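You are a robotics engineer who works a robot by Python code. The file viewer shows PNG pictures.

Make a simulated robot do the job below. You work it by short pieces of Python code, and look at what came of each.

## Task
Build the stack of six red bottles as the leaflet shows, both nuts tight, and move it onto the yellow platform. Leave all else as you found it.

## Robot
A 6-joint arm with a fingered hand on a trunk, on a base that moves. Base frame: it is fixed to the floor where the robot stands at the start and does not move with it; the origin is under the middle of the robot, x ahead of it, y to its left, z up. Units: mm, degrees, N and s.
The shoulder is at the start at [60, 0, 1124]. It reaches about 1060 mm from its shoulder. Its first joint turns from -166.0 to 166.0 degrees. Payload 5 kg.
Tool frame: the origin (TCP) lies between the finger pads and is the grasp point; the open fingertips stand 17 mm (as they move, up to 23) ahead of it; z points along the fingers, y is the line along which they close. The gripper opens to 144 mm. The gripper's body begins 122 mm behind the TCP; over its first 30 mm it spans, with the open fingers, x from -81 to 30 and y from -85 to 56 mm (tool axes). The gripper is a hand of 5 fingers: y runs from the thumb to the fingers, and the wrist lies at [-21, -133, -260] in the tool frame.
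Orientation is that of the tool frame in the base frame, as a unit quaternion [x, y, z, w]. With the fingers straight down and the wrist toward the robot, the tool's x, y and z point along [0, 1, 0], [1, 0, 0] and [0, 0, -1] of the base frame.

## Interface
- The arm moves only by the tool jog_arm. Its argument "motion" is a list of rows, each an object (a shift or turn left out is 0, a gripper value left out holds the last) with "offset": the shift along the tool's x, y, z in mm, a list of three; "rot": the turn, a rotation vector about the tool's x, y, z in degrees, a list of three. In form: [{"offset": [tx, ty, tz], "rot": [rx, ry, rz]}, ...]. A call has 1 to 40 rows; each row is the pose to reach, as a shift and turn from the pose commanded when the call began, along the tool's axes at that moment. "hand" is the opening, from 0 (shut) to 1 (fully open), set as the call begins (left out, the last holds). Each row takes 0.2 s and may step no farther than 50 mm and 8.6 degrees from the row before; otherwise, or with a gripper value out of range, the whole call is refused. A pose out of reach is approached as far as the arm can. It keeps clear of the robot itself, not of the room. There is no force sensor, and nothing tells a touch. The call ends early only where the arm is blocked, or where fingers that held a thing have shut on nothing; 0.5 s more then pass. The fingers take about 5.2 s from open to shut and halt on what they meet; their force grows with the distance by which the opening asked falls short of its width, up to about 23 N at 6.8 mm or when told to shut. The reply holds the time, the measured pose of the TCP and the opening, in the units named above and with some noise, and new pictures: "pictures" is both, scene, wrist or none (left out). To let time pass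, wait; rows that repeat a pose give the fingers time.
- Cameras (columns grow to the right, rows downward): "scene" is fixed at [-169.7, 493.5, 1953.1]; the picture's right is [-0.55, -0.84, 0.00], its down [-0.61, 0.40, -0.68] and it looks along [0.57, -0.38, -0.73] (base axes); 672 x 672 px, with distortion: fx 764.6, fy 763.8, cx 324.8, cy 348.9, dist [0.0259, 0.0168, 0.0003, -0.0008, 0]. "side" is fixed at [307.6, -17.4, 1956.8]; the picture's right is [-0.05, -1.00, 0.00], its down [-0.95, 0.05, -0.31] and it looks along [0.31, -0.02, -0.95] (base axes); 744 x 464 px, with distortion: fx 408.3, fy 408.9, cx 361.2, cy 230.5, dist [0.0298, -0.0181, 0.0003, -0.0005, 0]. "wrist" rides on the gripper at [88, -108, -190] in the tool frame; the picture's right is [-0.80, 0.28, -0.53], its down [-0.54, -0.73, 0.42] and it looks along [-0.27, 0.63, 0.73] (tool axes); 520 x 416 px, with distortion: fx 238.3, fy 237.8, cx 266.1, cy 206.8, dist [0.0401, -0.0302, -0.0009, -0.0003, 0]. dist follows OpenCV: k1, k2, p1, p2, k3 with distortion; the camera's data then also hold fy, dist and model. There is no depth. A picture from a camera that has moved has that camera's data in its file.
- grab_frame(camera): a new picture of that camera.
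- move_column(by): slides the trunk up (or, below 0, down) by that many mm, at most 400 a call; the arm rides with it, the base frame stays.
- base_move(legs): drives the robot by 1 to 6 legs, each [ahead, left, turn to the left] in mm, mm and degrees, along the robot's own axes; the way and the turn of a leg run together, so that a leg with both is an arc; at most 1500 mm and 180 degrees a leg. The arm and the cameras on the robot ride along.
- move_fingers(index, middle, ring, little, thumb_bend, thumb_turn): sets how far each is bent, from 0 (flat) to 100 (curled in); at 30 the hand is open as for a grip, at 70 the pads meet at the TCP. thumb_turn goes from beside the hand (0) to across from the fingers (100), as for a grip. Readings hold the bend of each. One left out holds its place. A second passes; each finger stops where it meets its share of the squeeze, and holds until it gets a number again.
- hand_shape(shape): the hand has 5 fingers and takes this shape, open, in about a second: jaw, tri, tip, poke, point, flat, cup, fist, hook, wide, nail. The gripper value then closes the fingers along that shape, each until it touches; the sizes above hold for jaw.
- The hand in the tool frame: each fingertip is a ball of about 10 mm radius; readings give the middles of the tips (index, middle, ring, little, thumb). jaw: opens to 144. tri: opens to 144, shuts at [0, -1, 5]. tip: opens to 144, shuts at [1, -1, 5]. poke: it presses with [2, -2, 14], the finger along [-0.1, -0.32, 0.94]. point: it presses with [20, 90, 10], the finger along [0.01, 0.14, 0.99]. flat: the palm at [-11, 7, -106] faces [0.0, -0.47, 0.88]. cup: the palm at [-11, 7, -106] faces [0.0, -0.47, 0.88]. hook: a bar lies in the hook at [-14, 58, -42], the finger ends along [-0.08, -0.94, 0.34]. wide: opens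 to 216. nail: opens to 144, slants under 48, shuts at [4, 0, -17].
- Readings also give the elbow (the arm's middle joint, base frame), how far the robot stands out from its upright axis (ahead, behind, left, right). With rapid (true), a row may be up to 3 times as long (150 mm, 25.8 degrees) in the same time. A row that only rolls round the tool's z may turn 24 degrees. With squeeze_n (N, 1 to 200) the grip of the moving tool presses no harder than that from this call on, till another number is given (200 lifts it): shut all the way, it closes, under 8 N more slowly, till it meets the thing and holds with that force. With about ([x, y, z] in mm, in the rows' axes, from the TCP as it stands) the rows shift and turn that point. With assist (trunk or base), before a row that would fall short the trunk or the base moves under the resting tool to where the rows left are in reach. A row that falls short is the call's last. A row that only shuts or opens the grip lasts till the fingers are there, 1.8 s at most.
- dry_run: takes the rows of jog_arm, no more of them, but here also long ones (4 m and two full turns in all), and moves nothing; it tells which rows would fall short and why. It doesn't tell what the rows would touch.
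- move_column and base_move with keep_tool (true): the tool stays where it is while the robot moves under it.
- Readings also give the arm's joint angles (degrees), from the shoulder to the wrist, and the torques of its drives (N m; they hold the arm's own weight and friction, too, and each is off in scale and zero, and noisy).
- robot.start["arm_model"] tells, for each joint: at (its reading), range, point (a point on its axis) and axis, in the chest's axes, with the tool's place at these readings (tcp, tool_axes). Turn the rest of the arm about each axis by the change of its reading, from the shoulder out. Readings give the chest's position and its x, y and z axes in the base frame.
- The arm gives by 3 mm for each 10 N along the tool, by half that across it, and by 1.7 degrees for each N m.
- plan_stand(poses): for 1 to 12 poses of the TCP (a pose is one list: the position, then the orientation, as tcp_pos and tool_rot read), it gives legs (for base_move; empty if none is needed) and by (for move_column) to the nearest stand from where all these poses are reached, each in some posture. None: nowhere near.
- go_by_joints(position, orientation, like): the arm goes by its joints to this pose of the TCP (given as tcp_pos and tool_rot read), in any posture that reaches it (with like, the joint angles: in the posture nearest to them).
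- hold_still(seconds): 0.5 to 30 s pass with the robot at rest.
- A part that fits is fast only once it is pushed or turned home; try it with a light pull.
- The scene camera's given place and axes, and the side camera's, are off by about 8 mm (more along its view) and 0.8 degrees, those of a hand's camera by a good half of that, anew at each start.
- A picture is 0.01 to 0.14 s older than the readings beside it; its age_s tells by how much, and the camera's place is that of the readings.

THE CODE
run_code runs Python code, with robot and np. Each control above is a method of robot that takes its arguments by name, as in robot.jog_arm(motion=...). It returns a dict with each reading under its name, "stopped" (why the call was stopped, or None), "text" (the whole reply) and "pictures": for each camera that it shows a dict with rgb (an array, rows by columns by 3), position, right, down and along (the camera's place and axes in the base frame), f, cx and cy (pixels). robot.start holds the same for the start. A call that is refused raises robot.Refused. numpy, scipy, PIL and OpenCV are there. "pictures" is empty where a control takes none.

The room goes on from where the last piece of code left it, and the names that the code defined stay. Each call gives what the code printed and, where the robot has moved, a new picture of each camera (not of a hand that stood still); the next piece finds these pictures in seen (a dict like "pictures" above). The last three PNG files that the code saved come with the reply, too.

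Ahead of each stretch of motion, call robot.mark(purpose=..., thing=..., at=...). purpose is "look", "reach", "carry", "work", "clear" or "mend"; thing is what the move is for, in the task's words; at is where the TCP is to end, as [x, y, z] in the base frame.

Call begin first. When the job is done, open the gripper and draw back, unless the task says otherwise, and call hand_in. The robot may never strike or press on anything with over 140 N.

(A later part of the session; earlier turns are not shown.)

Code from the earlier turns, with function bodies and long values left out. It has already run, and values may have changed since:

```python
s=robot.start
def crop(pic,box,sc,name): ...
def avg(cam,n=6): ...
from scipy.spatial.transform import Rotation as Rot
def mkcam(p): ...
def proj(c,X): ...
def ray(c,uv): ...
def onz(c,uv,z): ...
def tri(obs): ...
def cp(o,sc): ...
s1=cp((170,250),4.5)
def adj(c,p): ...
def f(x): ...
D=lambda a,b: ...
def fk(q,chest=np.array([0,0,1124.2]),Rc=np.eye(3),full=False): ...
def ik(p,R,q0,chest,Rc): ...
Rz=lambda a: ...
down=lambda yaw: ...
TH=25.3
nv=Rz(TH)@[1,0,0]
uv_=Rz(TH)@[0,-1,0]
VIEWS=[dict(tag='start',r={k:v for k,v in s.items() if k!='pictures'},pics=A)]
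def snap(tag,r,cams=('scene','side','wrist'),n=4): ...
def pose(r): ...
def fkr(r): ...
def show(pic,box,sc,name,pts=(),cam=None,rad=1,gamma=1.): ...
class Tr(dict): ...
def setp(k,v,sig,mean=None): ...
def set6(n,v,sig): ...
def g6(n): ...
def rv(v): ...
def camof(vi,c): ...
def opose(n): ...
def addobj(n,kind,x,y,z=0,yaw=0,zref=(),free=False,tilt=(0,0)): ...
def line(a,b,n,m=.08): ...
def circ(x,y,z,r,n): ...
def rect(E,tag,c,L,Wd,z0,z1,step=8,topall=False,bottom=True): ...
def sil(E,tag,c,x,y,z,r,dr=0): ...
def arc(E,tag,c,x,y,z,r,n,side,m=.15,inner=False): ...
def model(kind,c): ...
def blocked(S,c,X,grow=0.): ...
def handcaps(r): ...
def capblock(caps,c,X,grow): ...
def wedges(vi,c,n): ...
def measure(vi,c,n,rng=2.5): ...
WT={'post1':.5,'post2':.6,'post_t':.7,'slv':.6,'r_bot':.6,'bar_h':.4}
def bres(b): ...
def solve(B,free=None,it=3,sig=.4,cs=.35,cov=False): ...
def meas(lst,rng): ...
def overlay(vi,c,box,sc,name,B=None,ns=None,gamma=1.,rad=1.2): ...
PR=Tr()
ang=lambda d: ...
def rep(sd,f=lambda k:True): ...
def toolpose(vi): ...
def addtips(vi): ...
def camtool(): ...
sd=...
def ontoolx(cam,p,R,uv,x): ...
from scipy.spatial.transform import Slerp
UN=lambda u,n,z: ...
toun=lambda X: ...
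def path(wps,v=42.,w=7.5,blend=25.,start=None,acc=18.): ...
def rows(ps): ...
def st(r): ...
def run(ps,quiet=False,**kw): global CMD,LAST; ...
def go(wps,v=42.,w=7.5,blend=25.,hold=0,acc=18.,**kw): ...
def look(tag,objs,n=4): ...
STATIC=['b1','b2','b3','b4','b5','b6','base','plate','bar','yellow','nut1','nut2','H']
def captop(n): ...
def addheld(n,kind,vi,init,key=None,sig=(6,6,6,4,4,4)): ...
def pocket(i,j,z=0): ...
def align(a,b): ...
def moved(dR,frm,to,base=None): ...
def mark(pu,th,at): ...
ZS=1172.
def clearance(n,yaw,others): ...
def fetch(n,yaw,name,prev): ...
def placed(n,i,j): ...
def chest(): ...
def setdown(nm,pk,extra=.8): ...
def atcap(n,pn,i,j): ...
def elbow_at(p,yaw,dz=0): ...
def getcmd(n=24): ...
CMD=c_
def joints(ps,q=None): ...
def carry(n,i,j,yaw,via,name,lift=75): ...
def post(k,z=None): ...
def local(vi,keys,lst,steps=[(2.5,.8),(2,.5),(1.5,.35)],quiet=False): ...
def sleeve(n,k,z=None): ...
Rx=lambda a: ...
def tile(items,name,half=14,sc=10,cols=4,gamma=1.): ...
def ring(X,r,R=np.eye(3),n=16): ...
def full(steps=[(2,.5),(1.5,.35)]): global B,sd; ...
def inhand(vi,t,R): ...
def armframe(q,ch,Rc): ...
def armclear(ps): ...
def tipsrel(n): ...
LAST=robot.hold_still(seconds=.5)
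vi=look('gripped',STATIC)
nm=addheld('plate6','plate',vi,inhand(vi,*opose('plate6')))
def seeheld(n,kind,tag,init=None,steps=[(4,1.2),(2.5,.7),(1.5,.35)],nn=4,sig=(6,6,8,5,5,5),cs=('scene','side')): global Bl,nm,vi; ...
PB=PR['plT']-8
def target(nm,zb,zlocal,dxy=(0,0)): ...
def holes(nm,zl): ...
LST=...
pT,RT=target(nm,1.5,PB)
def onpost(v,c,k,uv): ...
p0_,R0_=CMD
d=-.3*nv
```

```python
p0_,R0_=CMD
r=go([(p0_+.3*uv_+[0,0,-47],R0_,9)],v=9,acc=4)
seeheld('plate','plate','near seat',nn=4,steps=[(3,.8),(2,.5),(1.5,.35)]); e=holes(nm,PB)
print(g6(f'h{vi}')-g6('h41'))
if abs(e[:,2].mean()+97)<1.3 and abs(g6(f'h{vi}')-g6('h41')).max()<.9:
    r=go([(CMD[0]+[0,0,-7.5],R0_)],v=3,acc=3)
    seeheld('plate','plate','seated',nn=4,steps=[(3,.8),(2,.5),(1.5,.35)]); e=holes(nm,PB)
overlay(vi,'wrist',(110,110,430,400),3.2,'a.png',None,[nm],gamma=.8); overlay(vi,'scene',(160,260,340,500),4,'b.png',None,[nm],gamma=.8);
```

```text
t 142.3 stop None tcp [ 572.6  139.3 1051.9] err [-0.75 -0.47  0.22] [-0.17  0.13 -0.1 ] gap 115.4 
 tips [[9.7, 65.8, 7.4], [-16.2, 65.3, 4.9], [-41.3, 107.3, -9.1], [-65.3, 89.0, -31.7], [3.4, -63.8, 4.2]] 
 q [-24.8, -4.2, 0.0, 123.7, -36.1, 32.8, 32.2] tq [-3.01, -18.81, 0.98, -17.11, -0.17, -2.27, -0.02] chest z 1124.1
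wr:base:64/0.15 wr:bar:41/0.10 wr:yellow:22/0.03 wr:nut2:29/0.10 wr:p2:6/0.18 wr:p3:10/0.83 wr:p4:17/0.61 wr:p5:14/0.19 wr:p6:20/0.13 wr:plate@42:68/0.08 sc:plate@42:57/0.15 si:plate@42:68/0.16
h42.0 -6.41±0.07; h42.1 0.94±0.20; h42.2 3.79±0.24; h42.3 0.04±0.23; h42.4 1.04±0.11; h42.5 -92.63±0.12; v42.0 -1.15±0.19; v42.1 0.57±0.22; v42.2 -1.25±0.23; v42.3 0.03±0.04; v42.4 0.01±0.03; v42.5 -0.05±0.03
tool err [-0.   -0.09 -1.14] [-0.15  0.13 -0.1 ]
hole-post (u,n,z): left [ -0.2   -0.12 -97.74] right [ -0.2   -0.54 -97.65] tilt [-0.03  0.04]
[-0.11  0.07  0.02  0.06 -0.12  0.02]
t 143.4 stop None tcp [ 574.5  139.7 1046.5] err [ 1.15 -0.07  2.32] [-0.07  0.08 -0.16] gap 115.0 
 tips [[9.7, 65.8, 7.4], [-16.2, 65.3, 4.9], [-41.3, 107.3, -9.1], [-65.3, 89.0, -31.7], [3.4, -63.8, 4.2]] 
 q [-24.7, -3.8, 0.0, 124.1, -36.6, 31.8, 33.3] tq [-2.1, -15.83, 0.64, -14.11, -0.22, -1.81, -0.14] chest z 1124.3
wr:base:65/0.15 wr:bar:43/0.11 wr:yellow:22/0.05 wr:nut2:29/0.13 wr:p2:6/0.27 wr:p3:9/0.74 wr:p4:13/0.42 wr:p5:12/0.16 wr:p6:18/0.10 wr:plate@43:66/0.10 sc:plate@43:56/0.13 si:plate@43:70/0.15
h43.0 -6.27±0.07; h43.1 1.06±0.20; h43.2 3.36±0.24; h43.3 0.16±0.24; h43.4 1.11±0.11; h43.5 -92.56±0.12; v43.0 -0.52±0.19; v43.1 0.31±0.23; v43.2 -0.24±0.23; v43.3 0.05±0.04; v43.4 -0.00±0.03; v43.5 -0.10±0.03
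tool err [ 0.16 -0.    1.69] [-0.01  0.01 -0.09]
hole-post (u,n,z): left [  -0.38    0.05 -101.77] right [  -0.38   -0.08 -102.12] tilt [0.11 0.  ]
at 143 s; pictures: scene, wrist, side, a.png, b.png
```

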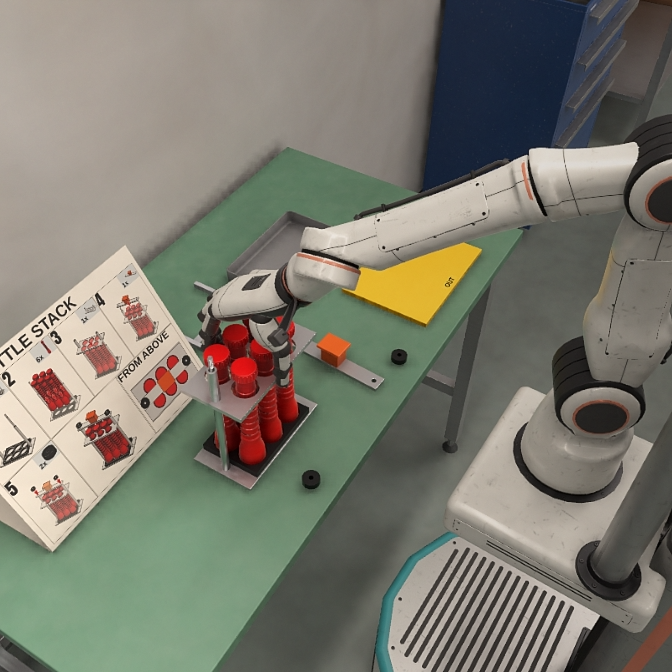

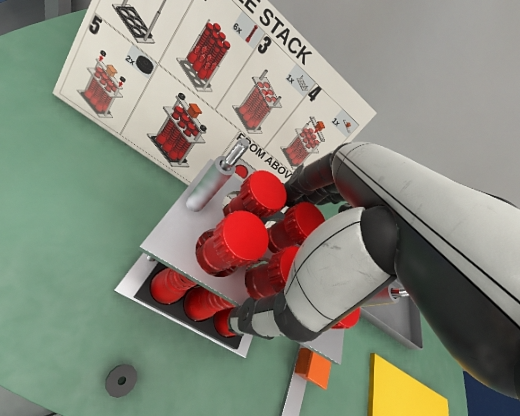

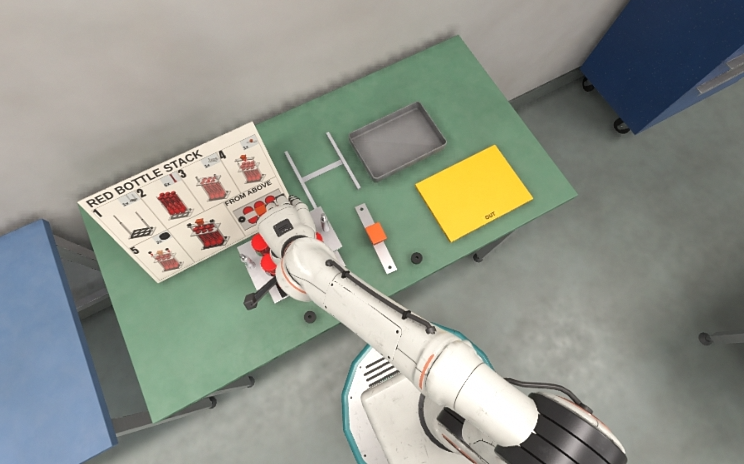

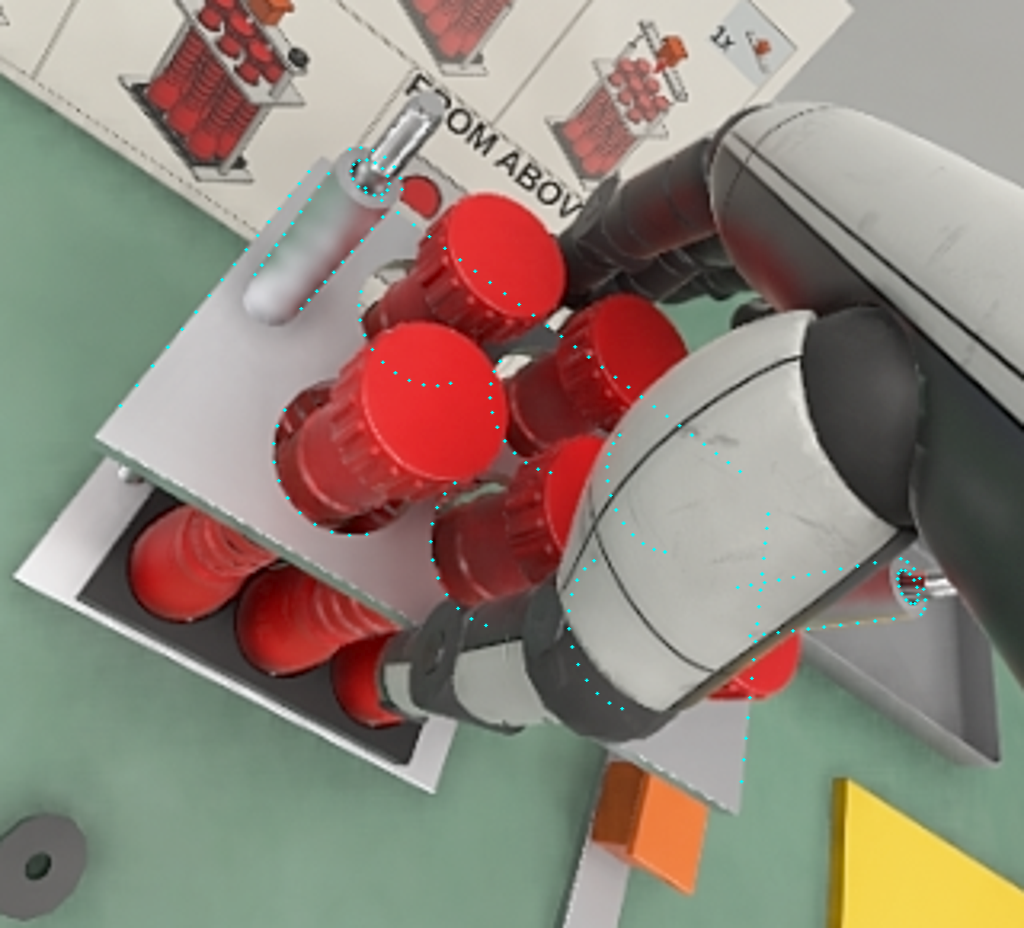

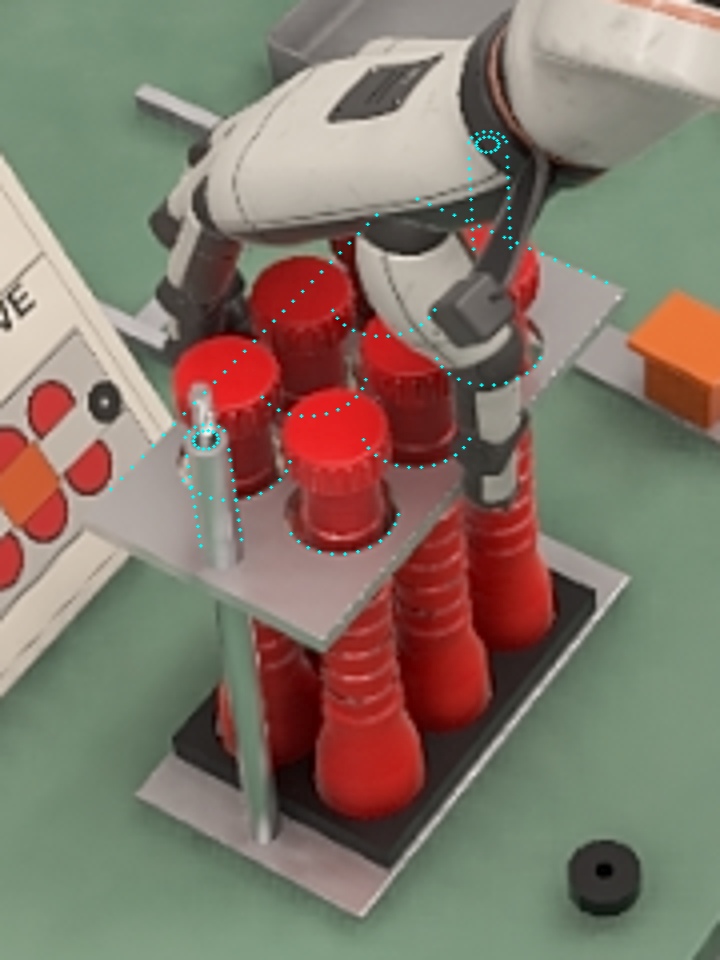

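```python
t,R=opose(nm); addobj('plateS','plate',t[0],t[1],t[2],ang(R[:,0]),(),free=True); STATIC.append('plateS')
t,R=opose('bar'); Rg=down(PR['bar.5']+90); g=np.r_[(t+Rg[:,0]*3)[:2],878.5]
wps=[(np.r_[CMD[0][:2],ZS],CMD[1],32,16),(UN(300,555,ZS),down(TH+50),42,40),(g+[0,0,75],Rg,42,20),(g,Rg,18)]
ps=path(wps,v=42); Q=joints(ps); print(abs(np.diff(Q,axis=0)).max(0),Q[-1],armclear(ps).min())
def handclear(ps,caps,boxes):
    out=[]
    for p,R in ps:
        d=999
        for a,b,r_ in caps:
            for s_ in np.linspace(0,1,6):
                q=toun(p+R@(a+(b-a)*s_))
                for lo_,hi_ in boxes: d=min(d,np.linalg.norm(np.maximum(np.maximum(np.array(lo_)-q,q-hi_),0))-r_)
        out.append(d)
    return np.round(out)
bx=[((18,520,850),(235,637,1096)),((24,571,850),(40,587,1140)),((212,571,850),(228,587,1140))]
print(handclear(ps,handcaps(s),bx))
mark('clear','hole plate',np.r_[CMD[0][:2],ZS])
r=run([(CMD[0]+[0,0,2],CMD[1])],hand=136/144,quiet=True); 
if r['finger_gap']<130: r=run([CMD],quiet=True)
st(r)
```

```text
[ 6.84  5.4   3.29 12.95  7.87 21.09  0.  ] [  19.48   28.97  108.64   20.1    73.28 -153.85    0.  ] 233.0
[-7.  2. 10. 33. 59. 61. 59. 59. 45. 29. 17. -2. -5. -3.  3. 10. 14. 15. 15. 15. 15. 15.]
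t 144.9 stop None tcp [ 574.8  139.5 1046.1] err [ 1.45 -0.27 -0.08] [-0.07  0.08 -0.1 ] gap 136.4 
 tips [[9.0, 80.1, 5.3], [-15.7, 82.3, 4.9], [-38.5, 82.9, -0.1], [-61.1, 81.1, -26.5], [0.4, -79.8, 3.3]] 
 q [-24.7, -3.8, 0.0, 124.0, -36.7, 31.9, 33.3] tq [-2.51, -17.79, 0.93, -15.11, 0.01, -1.86, -0.14] chest z 1124.2
at 145 s; pictures: scene, wrist, side
```

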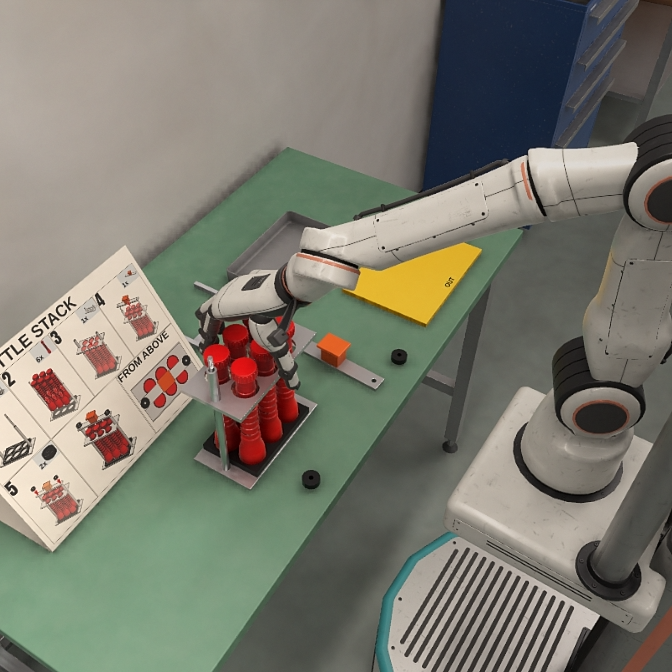

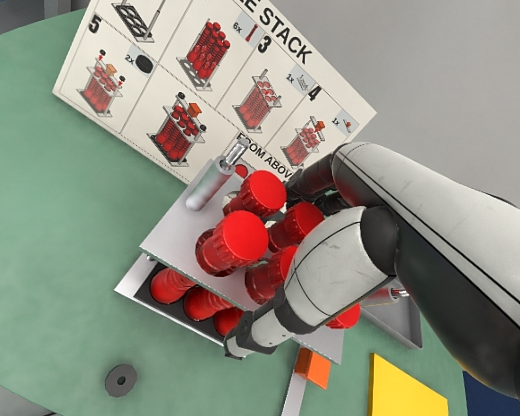

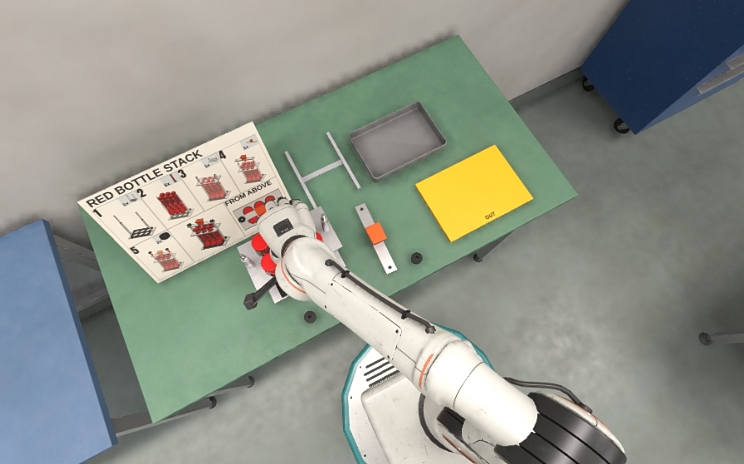

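```python
wps=[(np.r_[CMD[0][:2],ZS+3],CMD[1],32,16),(UN(372,552,ZS),down(TH+55),42,45),(g+[0,0,47],Rg,42)]
ps=path(wps,v=42); Q=joints(ps); print(abs(np.diff(Q,axis=0)).max(0),Q[-1])
fake=dict(fingertips=[[9,52,5],[-16,52,6],[-39,52,0],[-61,54,-20],[0,-53,4]])
print(handclear(ps,handcaps(fake),bx))
mark('reach','handle bar',g)
r=run(ps,hand=58/144)
vi=look('over bar',STATIC); b0=g6('bar').copy()
Bl=local(vi,['bar','plateS'],[(vi,'wrist',None),(vi,'scene',['bar','plateS']),(vi,'side',['bar','plateS'])]); print(g6('bar')-b0,toolpose(vi)[0]-CMD[0]); holes('plateS',PB)
overlay(vi,'wrist',(130,150,350,400),4,'a.png',None,['bar',f'tips{vi}'],gamma=.7);
```

```text
[ 8.12  4.52  3.92 13.83  9.38 23.06  0.  ] [  19.48   24.1   107.97   16.56   78.57 -151.79    0.  ]
[-14. -14.  -2.  29.  58.  52.  40.  28.  20.  30.  56.  73.  68.  56.  44.  37.  30.  25.  24.]
t 149.4 stop None tcp [643.3 -78.3 925.3] err [-0.17 -1.93 -0.2 ] [0.09 0.13 0.03] gap 58.3 
 tips [[8.5, 39.2, 6.2], [-15.3, 38.1, 4.3], [-38.9, 40.1, 0.3], [-61.2, 42.6, -17.4], [0.3, -41.4, 4.0]] 
 q [19.5, 24.2, 0.0, 107.8, 16.4, 78.8, -151.7] tq [-3.13, -24.9, 1.04, -10.32, 2.78, 1.99, -0.08] chest z 1124.0
wr:base:43/0.12 wr:bar:55/0.11 wr:nut1:27/0.19 wr:nut2:30/0.10 wr:H:19/0.07 wr:p1:11/0.40 wr:p3:4/0.33 wr:p4:25/0.43 wr:p5:4/0.43 wr:p6:15/0.38 wr:plateS:75/0.09 wr:tips44:22/0.16 sc:bar:49/0.17 sc:plateS:84/0.12 si:bar:41/0.12 si:plateS:130/0.10
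bar.0 646.50±0.13; bar.1 -75.54±0.15; bar.5 21.15±0.16; plateS.0 577.38±0.11; plateS.1 134.63±0.10; plateS.2 1042.54±0.13; plateS.3 0.01±0.09; plateS.4 0.03±0.08; plateS.5 -64.78±0.09; v44.0 0.01±0.27; v44.1 -0.12±0.25; v44.2 -0.12±0.15; v44.3 0.03±0.04; v44.4 -0.04±0.04; v44.5 -0.07±0.03
[ 0.23 -0.27  0.    0.    0.   -0.24] [ 0.41 -0.38 -1.08]
hole-post (u,n,z): left [  -0.35    0.2  -101.98] right [  -0.35   -0.36 -102.06] tilt [0.02 0.02]
at 149 s; pictures: scene, wrist, side, a.png
```

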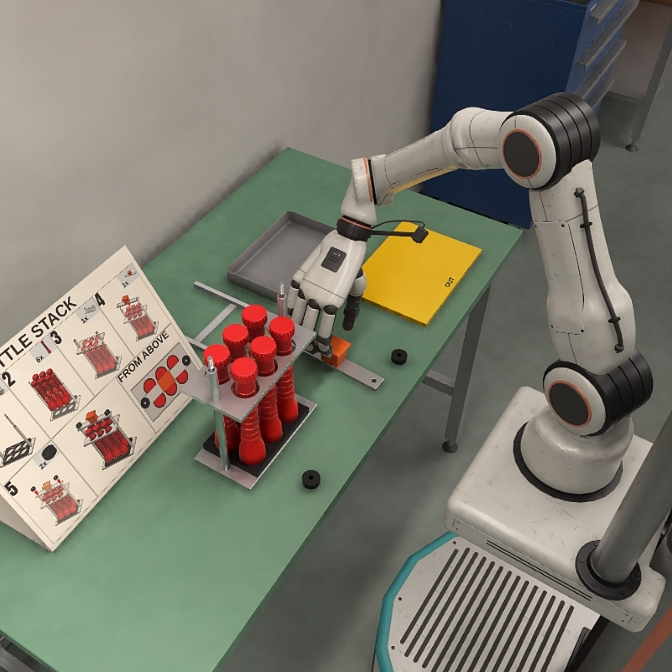

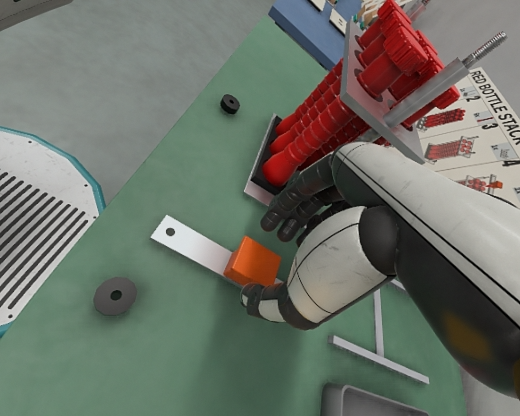

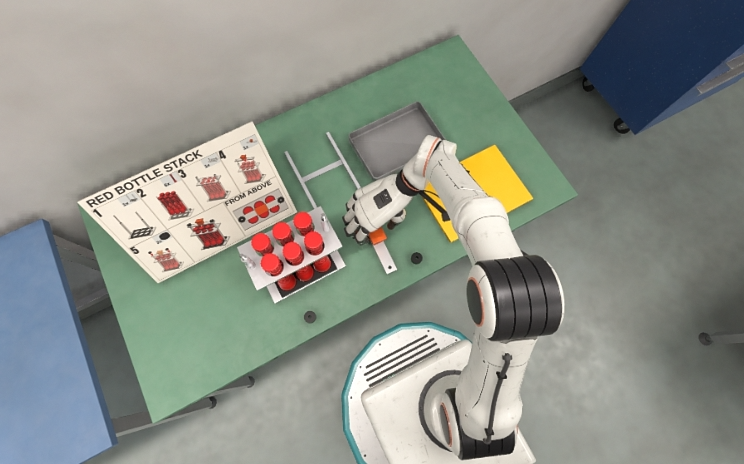

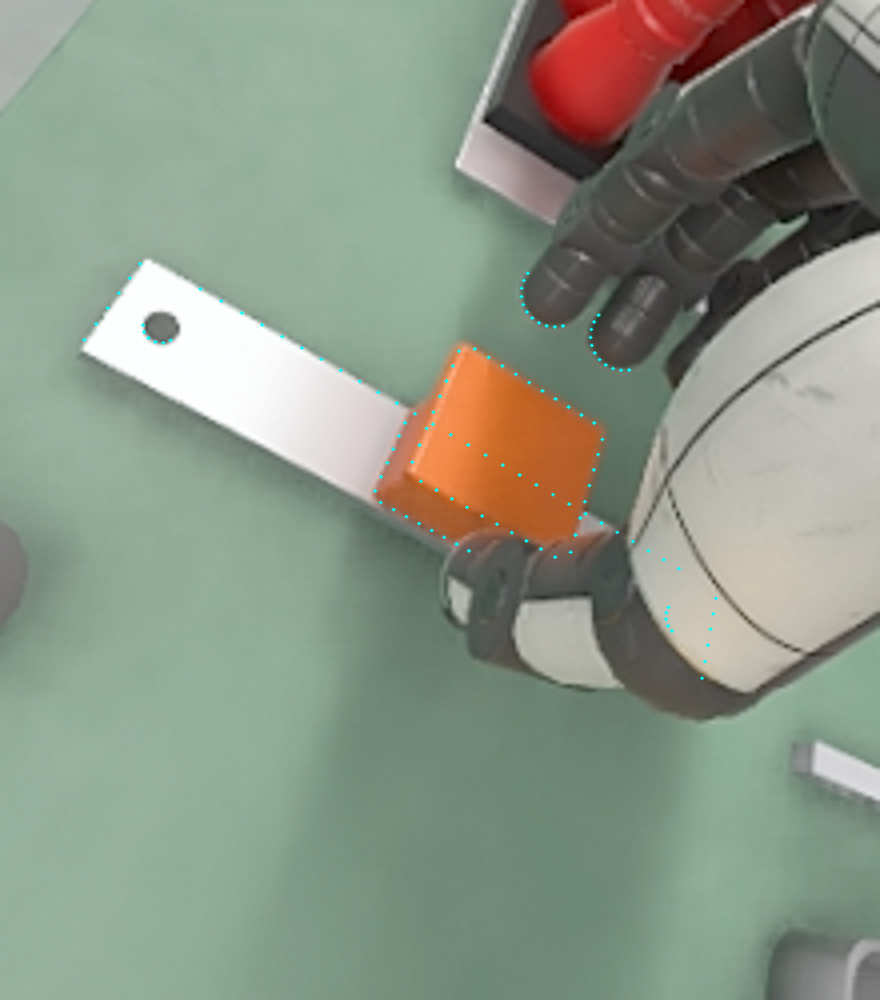

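```python
show(VIEWS[44]['pics']['wrist'],(450,20,520,90),12,'b.png',[post(1)-np.outer(np.arange(0,24,2),[0,0,1])+6*nv],camof(44,'wrist'),2)
for i in range(6): PR[f'bar.{i}']=b0[i]
r=go([(g+[0,0,.5],Rg)],v=18)
vi=look('at bar',STATIC,n=2); Bl=local(vi,[],[(vi,'wrist',None)]); bb=[b for b in Bl if b['n']=='bar'][0]; assert len(bb['i'])>25 and np.median(abs(bres(bb)))<.4
r=run([CMD],hand=14/144,squeeze_n=16)
if r['finger_gap']>28: r=run([CMD],hand=14/144)
STATIC.remove('bar'); ini=inhand(vi,*opose('bar'))
seeheld('bar','bar','grip bar',init=ini); print([sleeve(nm,k,0)-sleeve('bar',k,0) for k in(-1,1)])
overlay(vi,'wrist',(130,150,400,400),3.6,'a.png',Bl,[nm,f'tips{vi}'],gamma=.7);
```

```text
t 150.6 stop None tcp [643.5 -76.5 877.5] err [ 0.03 -0.13 -1.5 ] [0.09 0.13 0.03] gap 58.3 
 tips [[8.5, 39.2, 6.2], [-15.3, 38.1, 4.3], [-38.9, 40.1, 0.3], [-61.2, 42.6, -17.4], [0.3, -41.4, 4.0]] 
 q [19.5, 29.0, 0.0, 108.5, 19.9, 73.5, -153.7] tq [-2.05, -25.79, 0.83, -9.47, 2.68, 1.99, -0.16] chest z 1124.0
wr:base:47/0.27 wr:bar:50/0.15 wr:nut1:27/0.27 wr:nut2:30/0.14 wr:H:8/0.05 wr:p1:12/0.45 wr:p4:19/0.53 wr:plateS:55/0.08 wr:tips45:5/0.14
v45.0 0.18±0.21; v45.1 -0.45±0.18; v45.2 0.59±0.11; v45.3 -0.05±0.03; v45.4 0.04±0.04; v45.5 0.04±0.02
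t 152.3 stop None tcp [643.7 -76.5 877.9] err [ 0.23 -0.13 -1.1 ] [0.18 0.27 0.03] gap 27.3 
 tips [[9.0, 23.4, 5.7], [-15.4, 24.6, 5.2], [-39.1, 18.8, 0.7], [-60.0, 21.0, -17.2], [0.1, -22.7, 2.5]] 
 q [19.5, 29.0, 0.0, 108.5, 20.0, 73.5, -153.8] tq [-2.7, -24.74, 1.19, -10.19, 2.56, 2.07, -0.1] chest z 1124.0
wr:base:46/0.15 wr:nut1:25/0.23 wr:nut2:30/0.10 wr:H:8/0.03 wr:p1:13/0.49 wr:p4:19/0.57 wr:plateS:56/0.09 wr:tips46:4/0.23 wr:bar@46:44/0.11 sc:bar@46:31/0.17 si:bar@46:33/0.10
h46.0 -3.73±0.13; h46.1 0.10±0.28; h46.2 22.91±0.31; h46.3 0.63±0.36; h46.4 -0.39±0.24; h46.5 -89.98±0.26; v46.0 0.08±0.25; v46.1 -0.21±0.21; v46.2 0.42±0.11; v46.3 -0.03±0.04; v46.4 0.06±0.04; v46.5 0.02±0.02
tool err [ 0.12 -0.5  -1.28] [ 0.06  0.26 -0.  ]
[array([ 0.68, -0.16, -0.5 ]), array([ 0.65, -0.08,  0.08])]
at 152 s; pictures: scene, wrist, side, b.png, a.png
```

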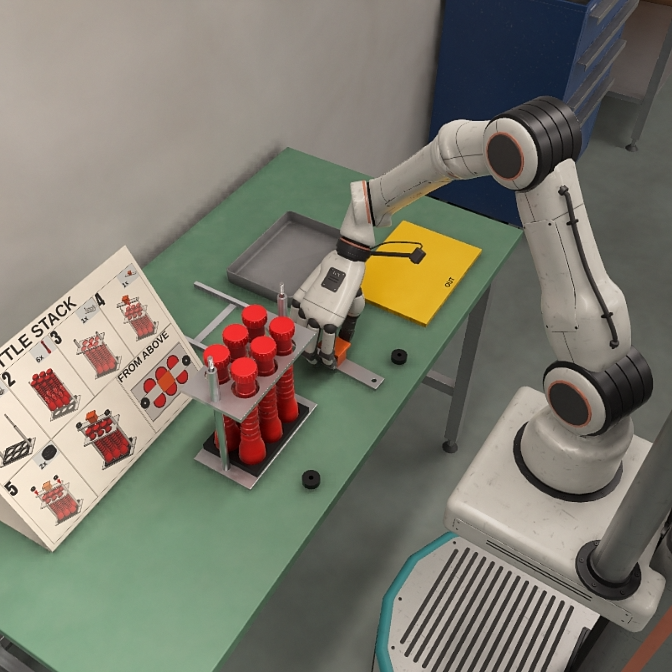

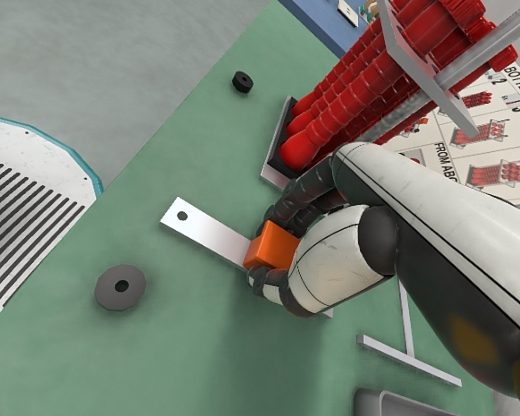

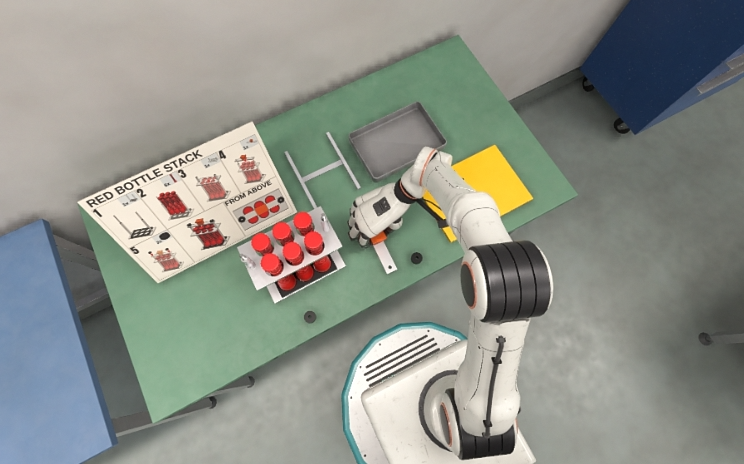

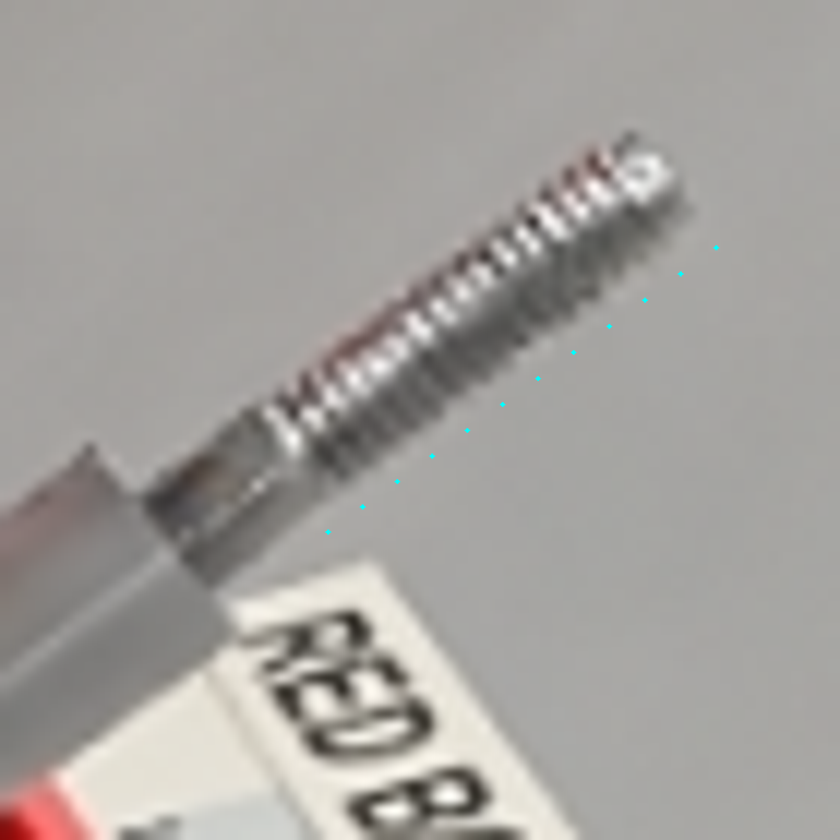

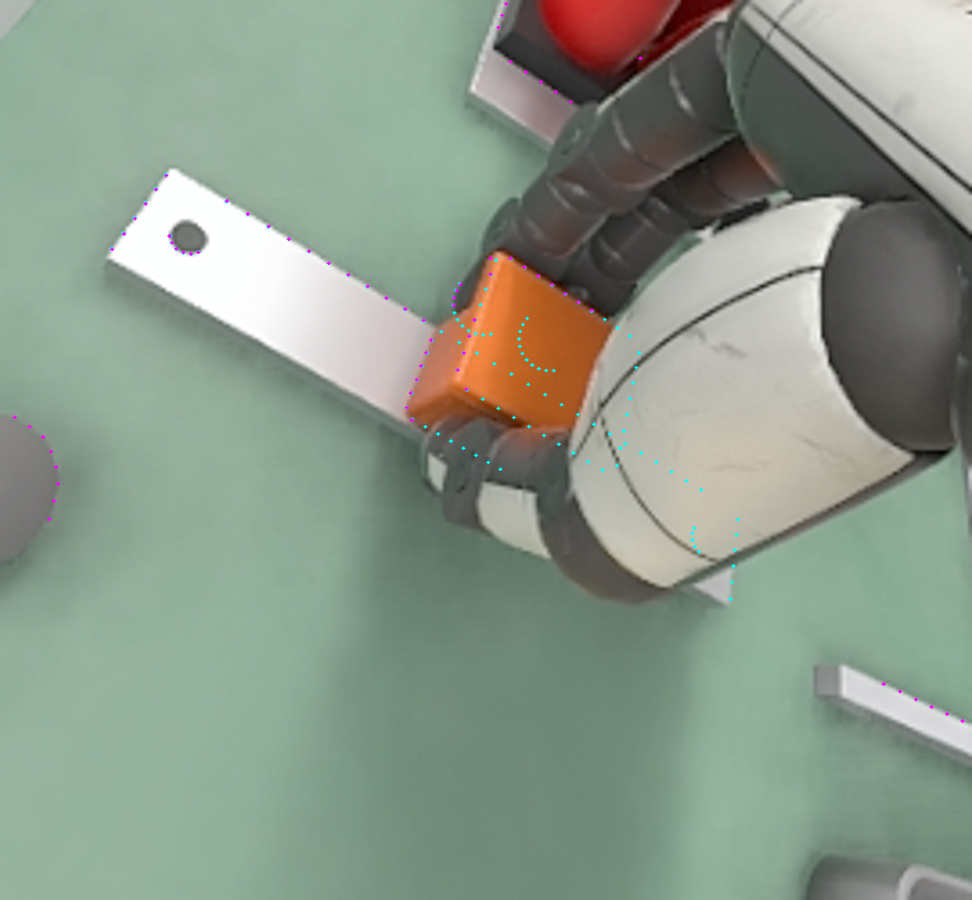

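```python
BB=PR['baT']-8
pT,RT=target(nm,3.5,BB); zc=pT[2]+26; S_=Slerp([0,1],Rot.from_matrix([CMD[1],RT]))
wps=[(CMD[0]+[0,0,40],CMD[1],22,15),(UN(352,560,zc),S_(.5).as_matrix(),42,35),(np.r_[pT[:2],zc],RT,38,14),(pT,RT,10)]
ps=path(wps,v=42,acc=14); p,Rt=toolpose(vi); t,R=opose(nm)
bc=[(Rt.T@(t+R@[-108,y,-1]-p),Rt.T@(t+R@[108,y,-1]-p),4) for y in(-16,0,16)]
bc=[(a+(b-a)*i/6,a+(b-a)*(i+1)/6,r_) for a,b,r_ in bc for i in range(6)]
cl=handclear(ps,handcaps(LAST)+bc,bx); print(cl); assert cl[:-3].min()>8
mark('carry','handle bar',pT-[0,0,31])
r=run(ps)
WT['bar_h']=1.
seeheld('bar','bar','bar over posts',nn=6); holes(nm,BB)
overlay(vi,'wrist',(130,160,370,340),4.2,'a.png',Bl,[nm],gamma=.8); overlay(vi,'scene',(170,240,330,400),6,'b.png',Bl,[nm],gamma=.8); overlay(vi,'side',(215,175,355,300),7,'c.png',Bl,[nm],gamma=.8);
```

```text
[40. 40. 41. 44. 47. 52. 57. 54. 55. 70. 49. 32. 31. 31. 31. 30. 28. 20. 10.  4.]
t 156.8 stop None tcp [ 577.8  137.8 1172.3] err [ 1.57  0.23 -0.36] [ 0.31 -0.07  0.31] gap 26.8 
 tips [[9.0, 23.4, 5.7], [-15.0, 24.2, 5.0], [-39.1, 18.8, 0.7], [-60.0, 21.0, -17.2], [-0.2, -22.5, 4.5]] 
 q [-24.1, -10.0, 0.0, 112.1, -31.9, 50.9, 17.9] tq [-2.42, -17.0, 0.97, -17.83, -0.03, -2.53, -0.09] chest z 1124.1
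wr:base:57/0.08 wr:yellow:38/0.04 wr:nut2:29/0.16 wr:p2:24/0.22 wr:p3:17/0.38 wr:p4:22/0.45 wr:plateS:82/0.10 wr:tips47:4/0.21 wr:bar@47:40/0.14 sc:bar@47:43/0.13 si:bar@47:5/0.09
h47.0 -4.05±0.15; h47.1 0.46±0.40; h47.2 23.50±0.43; h47.3 -0.39±0.48; h47.4 -1.06±0.19; h47.5 -89.32±0.26; v47.0 0.10±0.19; v47.1 0.11±0.20; v47.2 0.59±0.25; v47.3 0.07±0.03; v47.4 -0.03±0.03; v47.5 -0.02±0.02
tool err [ 0.21 -0.22 -0.63] [ 0.29 -0.02  0.37]
hole-post (u,n,z): left [ 0.73 -0.59  2.52] right [0.69 2.73 4.61] tilt [-0.62 -1.01]
at 157 s; pictures: scene, wrist, side, a.png, b.png, c.png
```

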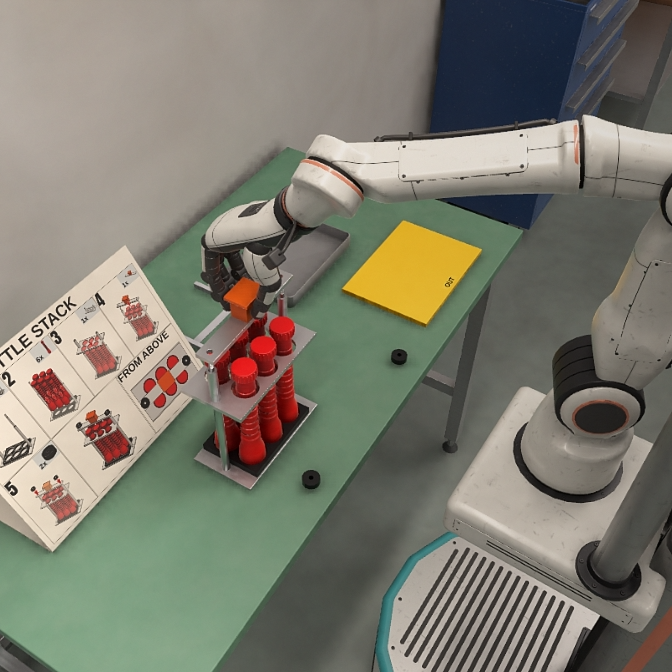

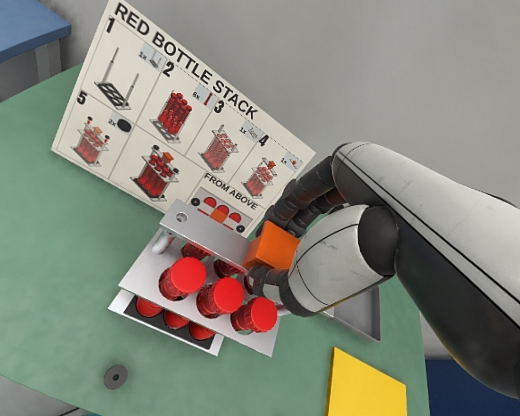

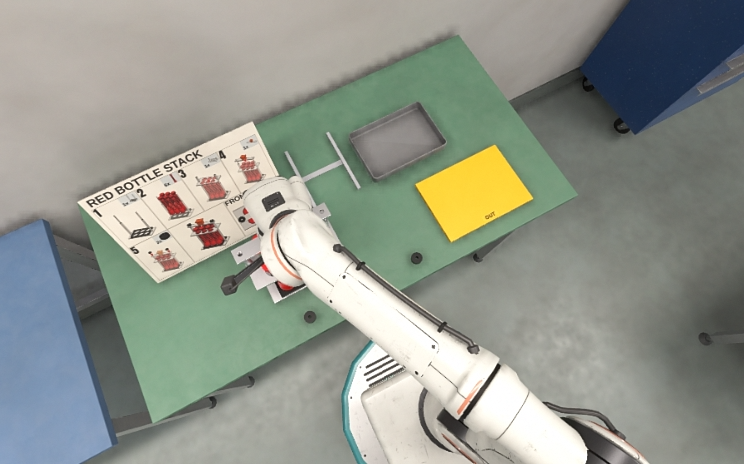

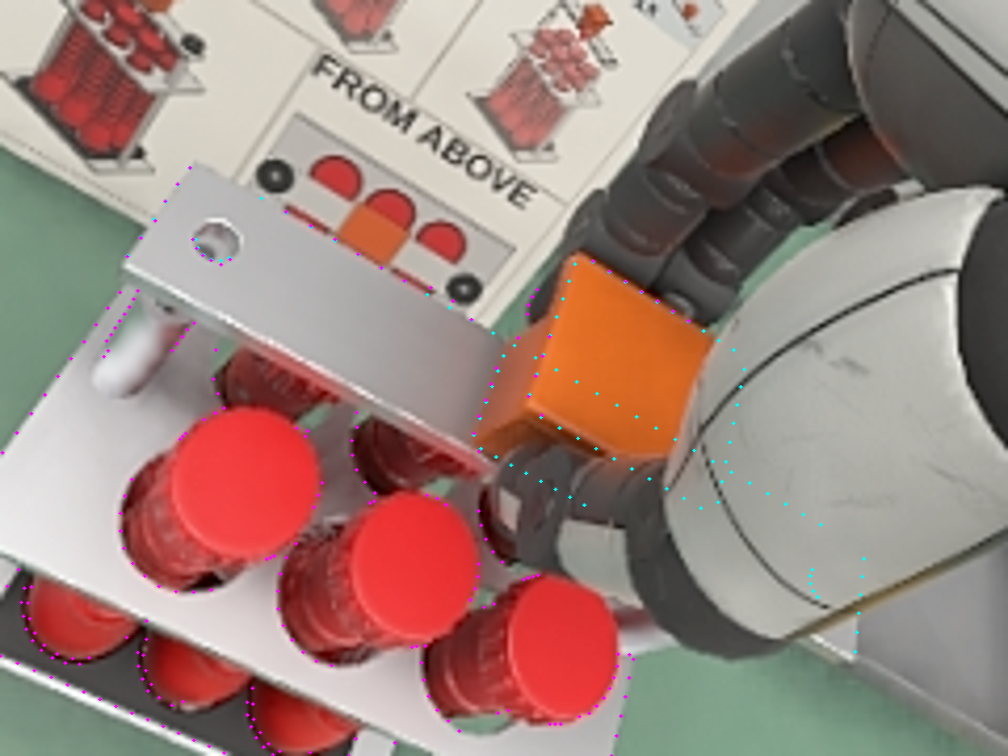

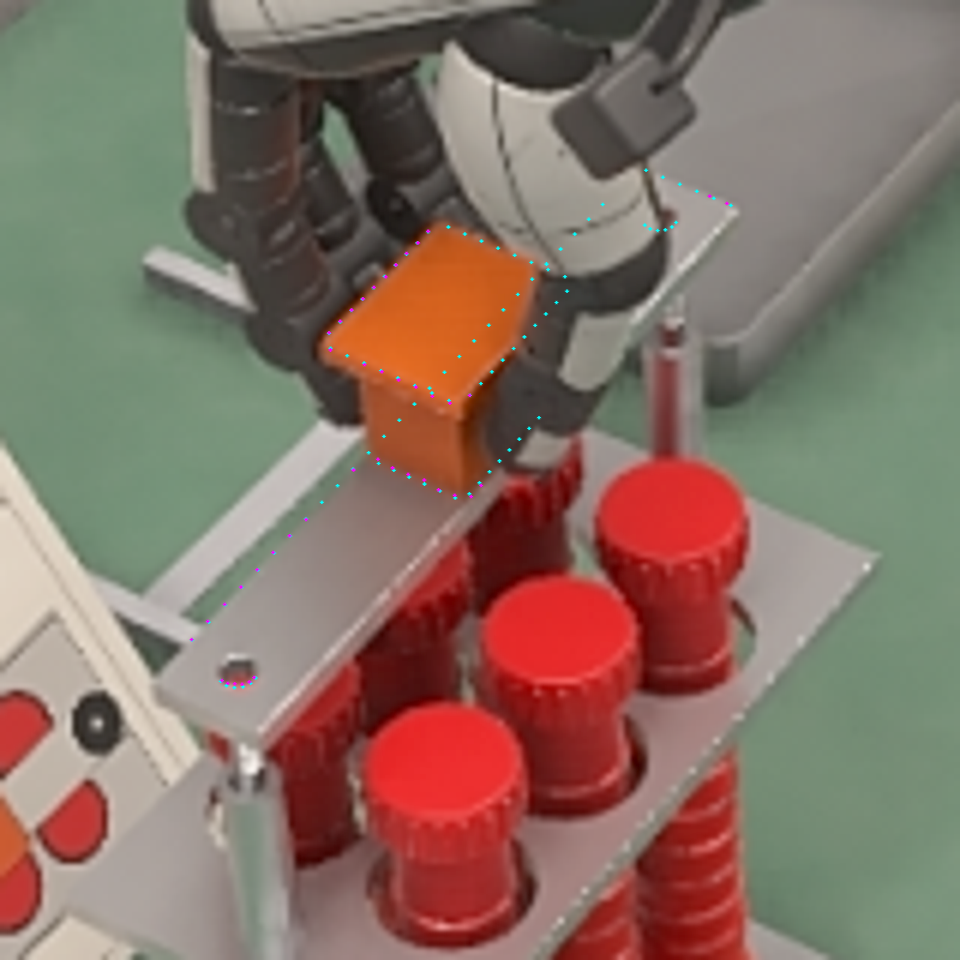

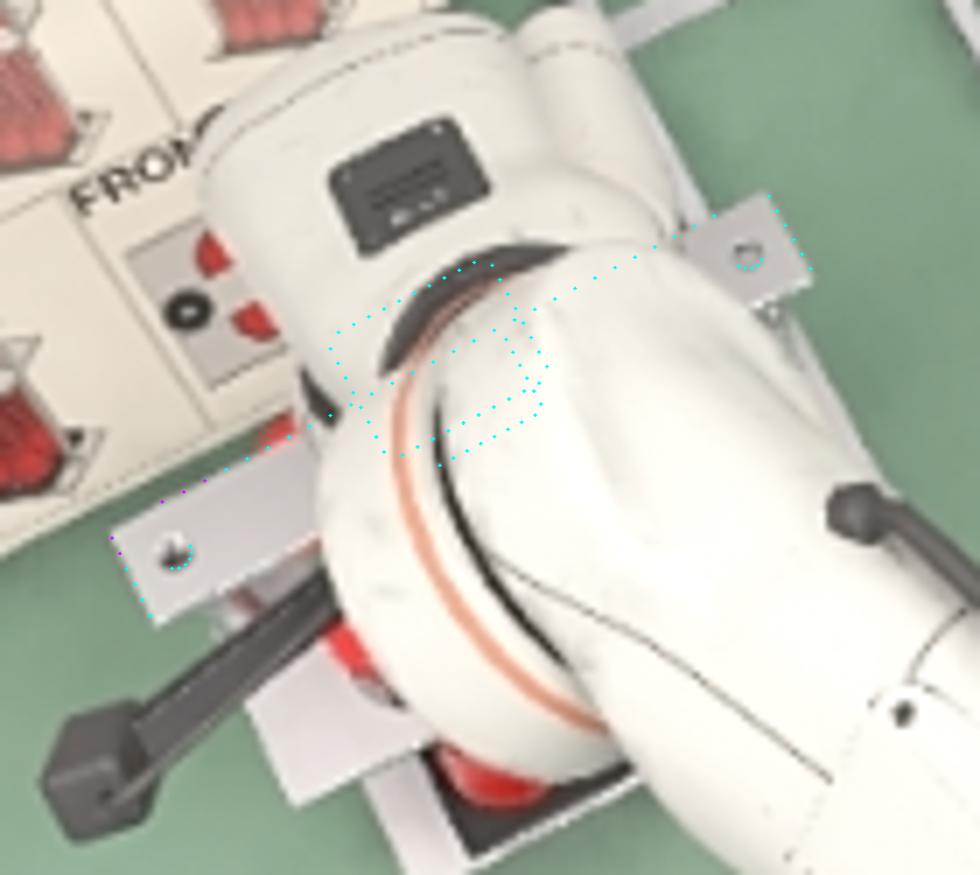

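```python
lib=open('lib.py').read()
lib=lib.replace("    ok&=~capblock(caps if OBJ[n]['kind']!='tips' else caps[8:],cam['t'],X,1.5*mmpx)","    hb=capblock(caps if OBJ[n]['kind']!='tips' else caps[8:],cam['t'],X,1.5*mmpx)\n    if (OBJ[n]['kind'],c) in SEEN and 'held' in OBJ[n]: hb&=~SEEN[OBJ[n]['kind'],c](Xl)\n    ok&=~hb")
open('lib.py','w').write(lib); exec(lib); WT.update(post1=.15,post2=.15,r_neck=.5,r_body=.4,r_cap=.5,r_top=.6,r_bot=.3,slv=.3,bar_h=.4)
SEEN={('bar','side'):lambda X:(X[:,0]>85)|(X[:,0]<-62),('bar','wrist'):lambda X:(X[:,0]>100)&(X[:,1]<-3),('bar','scene'):lambda X:(X[:,0]>105)&(X[:,1]<10)|(X[:,0]<-30)}
Bl=local(vi,[f'h{vi}'],[(vi,'wrist',None),(vi,'scene',[nm]),(vi,'side',[nm])]); holes(nm,BB)
def barpts(nm):
    t,R=opose(nm); L=PR['baL']/2; Wd=PR['baW']/2; z=PR['baT']
    return np.vstack([line([-L,-Wd,z],[L,-Wd,z],70,0)[0],line([-L,Wd,z],[L,Wd,z],70,0)[0],line([L,-Wd,z],[L,Wd,z],10,0)[0],line([-L,-Wd,z],[-L,Wd,z],10,0)[0],circ(94,0,z,4.6,12)[0],circ(-94,0,z,4.6,12)[0]])@R.T+t
tile([(vi,c,sleeve(nm,k,3),[barpts(nm)]) for k in(-1,1) for c in ('wrist','scene','side')],'a.png',half=20,sc=9,cols=3)
```

```text
wr:base:57/0.09 wr:yellow:38/0.03 wr:nut2:29/0.16 wr:p2:24/0.22 wr:p3:16/0.41 wr:p4:22/0.43 wr:plateS:83/0.11 wr:tips47:4/0.21 wr:bar@47:40/0.13 sc:bar@47:48/0.11 si:bar@47:28/0.20
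h47.0 -4.03±0.14; h47.1 0.34±0.29; h47.2 23.67±0.30; h47.3 0.08±0.36; h47.4 -1.01±0.12; h47.5 -89.55±0.21; v47.0 0.03±0.19; v47.1 0.16±0.19; v47.2 0.59±0.24; v47.3 0.08±0.03; v47.4 -0.03±0.03; v47.5 -0.02±0.02
hole-post (u,n,z): left [ 0.68 -0.4   2.39] right [0.65 2.17 4.32] tilt [-0.58 -0.55]
at 157 s; pictures: a.png
```

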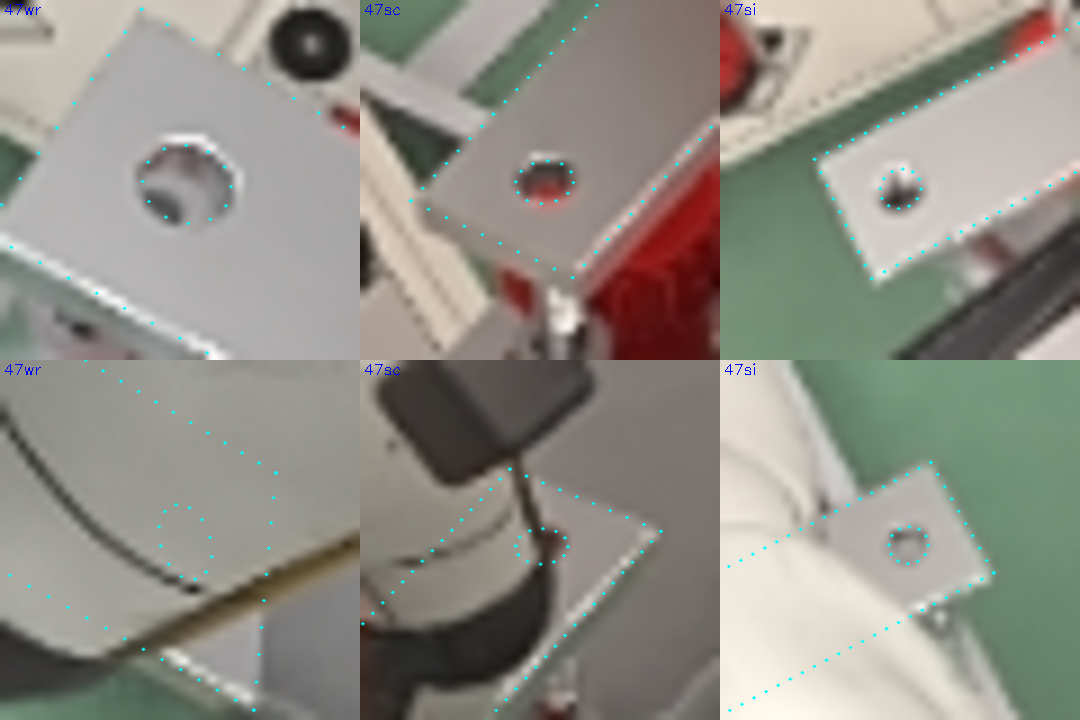

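```python
pT,RT=target(nm,1.5,BB,(-.25*uv_)[:2])
r=go([(pT,RT)],v=2)
seeheld('bar','bar','bar just over',nn=6,steps=[(2,.5),(1.5,.35)]); e=holes(nm,BB)
tile([(vi,c,sleeve(nm,k,3),[barpts(nm),ring(post(k),3.7)]) for k in(-1,1) for c in ('wrist','scene','side')],'a.png',half=20,sc=9,cols=3)
```

```text
t 157.4 stop None tcp [ 575.5  138.1 1170.7] err [ 0.03  0.2  -0.15] [-0.31 -0.06  0.08] gap 26.8 
 tips [[9.0, 23.4, 5.7], [-15.0, 24.2, 5.0], [-39.1, 18.8, 0.7], [-60.0, 21.0, -17.2], [-0.2, -22.5, 4.5]] 
 q [-24.3, -9.7, 0.0, 111.8, -32.5, 52.0, 18.9] tq [-2.31, -17.39, 0.49, -17.71, -0.11, -2.28, -0.17] chest z 1124.0
wr:base:54/0.10 wr:yellow:40/0.05 wr:nut2:30/0.16 wr:p2:20/0.36 wr:p3:15/0.29 wr:p4:23/0.42 wr:plateS:76/0.12 wr:tips48:4/0.20 wr:bar@48:41/0.12 sc:bar@48:45/0.13 si:bar@48:28/0.19
h48.0 -4.04±0.14; h48.1 0.45±0.29; h48.2 23.47±0.32; h48.3 -0.19±0.37; h48.4 -1.06±0.13; h48.5 -89.46±0.21; v48.0 -0.10±0.19; v48.1 0.64±0.20; v48.2 -0.53±0.25; v48.3 0.05±0.03; v48.4 -0.06±0.03; v48.5 -0.08±0.02
tool err [ 0.   -0.66 -0.35] [-0.2  -0.07  0.14]
hole-post (u,n,z): left [ 0.34 -0.06  1.2 ] right [ 0.33 -0.52  2.89] tilt [-0.51 -0.09]
at 157 s; pictures: scene, wrist, side, a.png
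```

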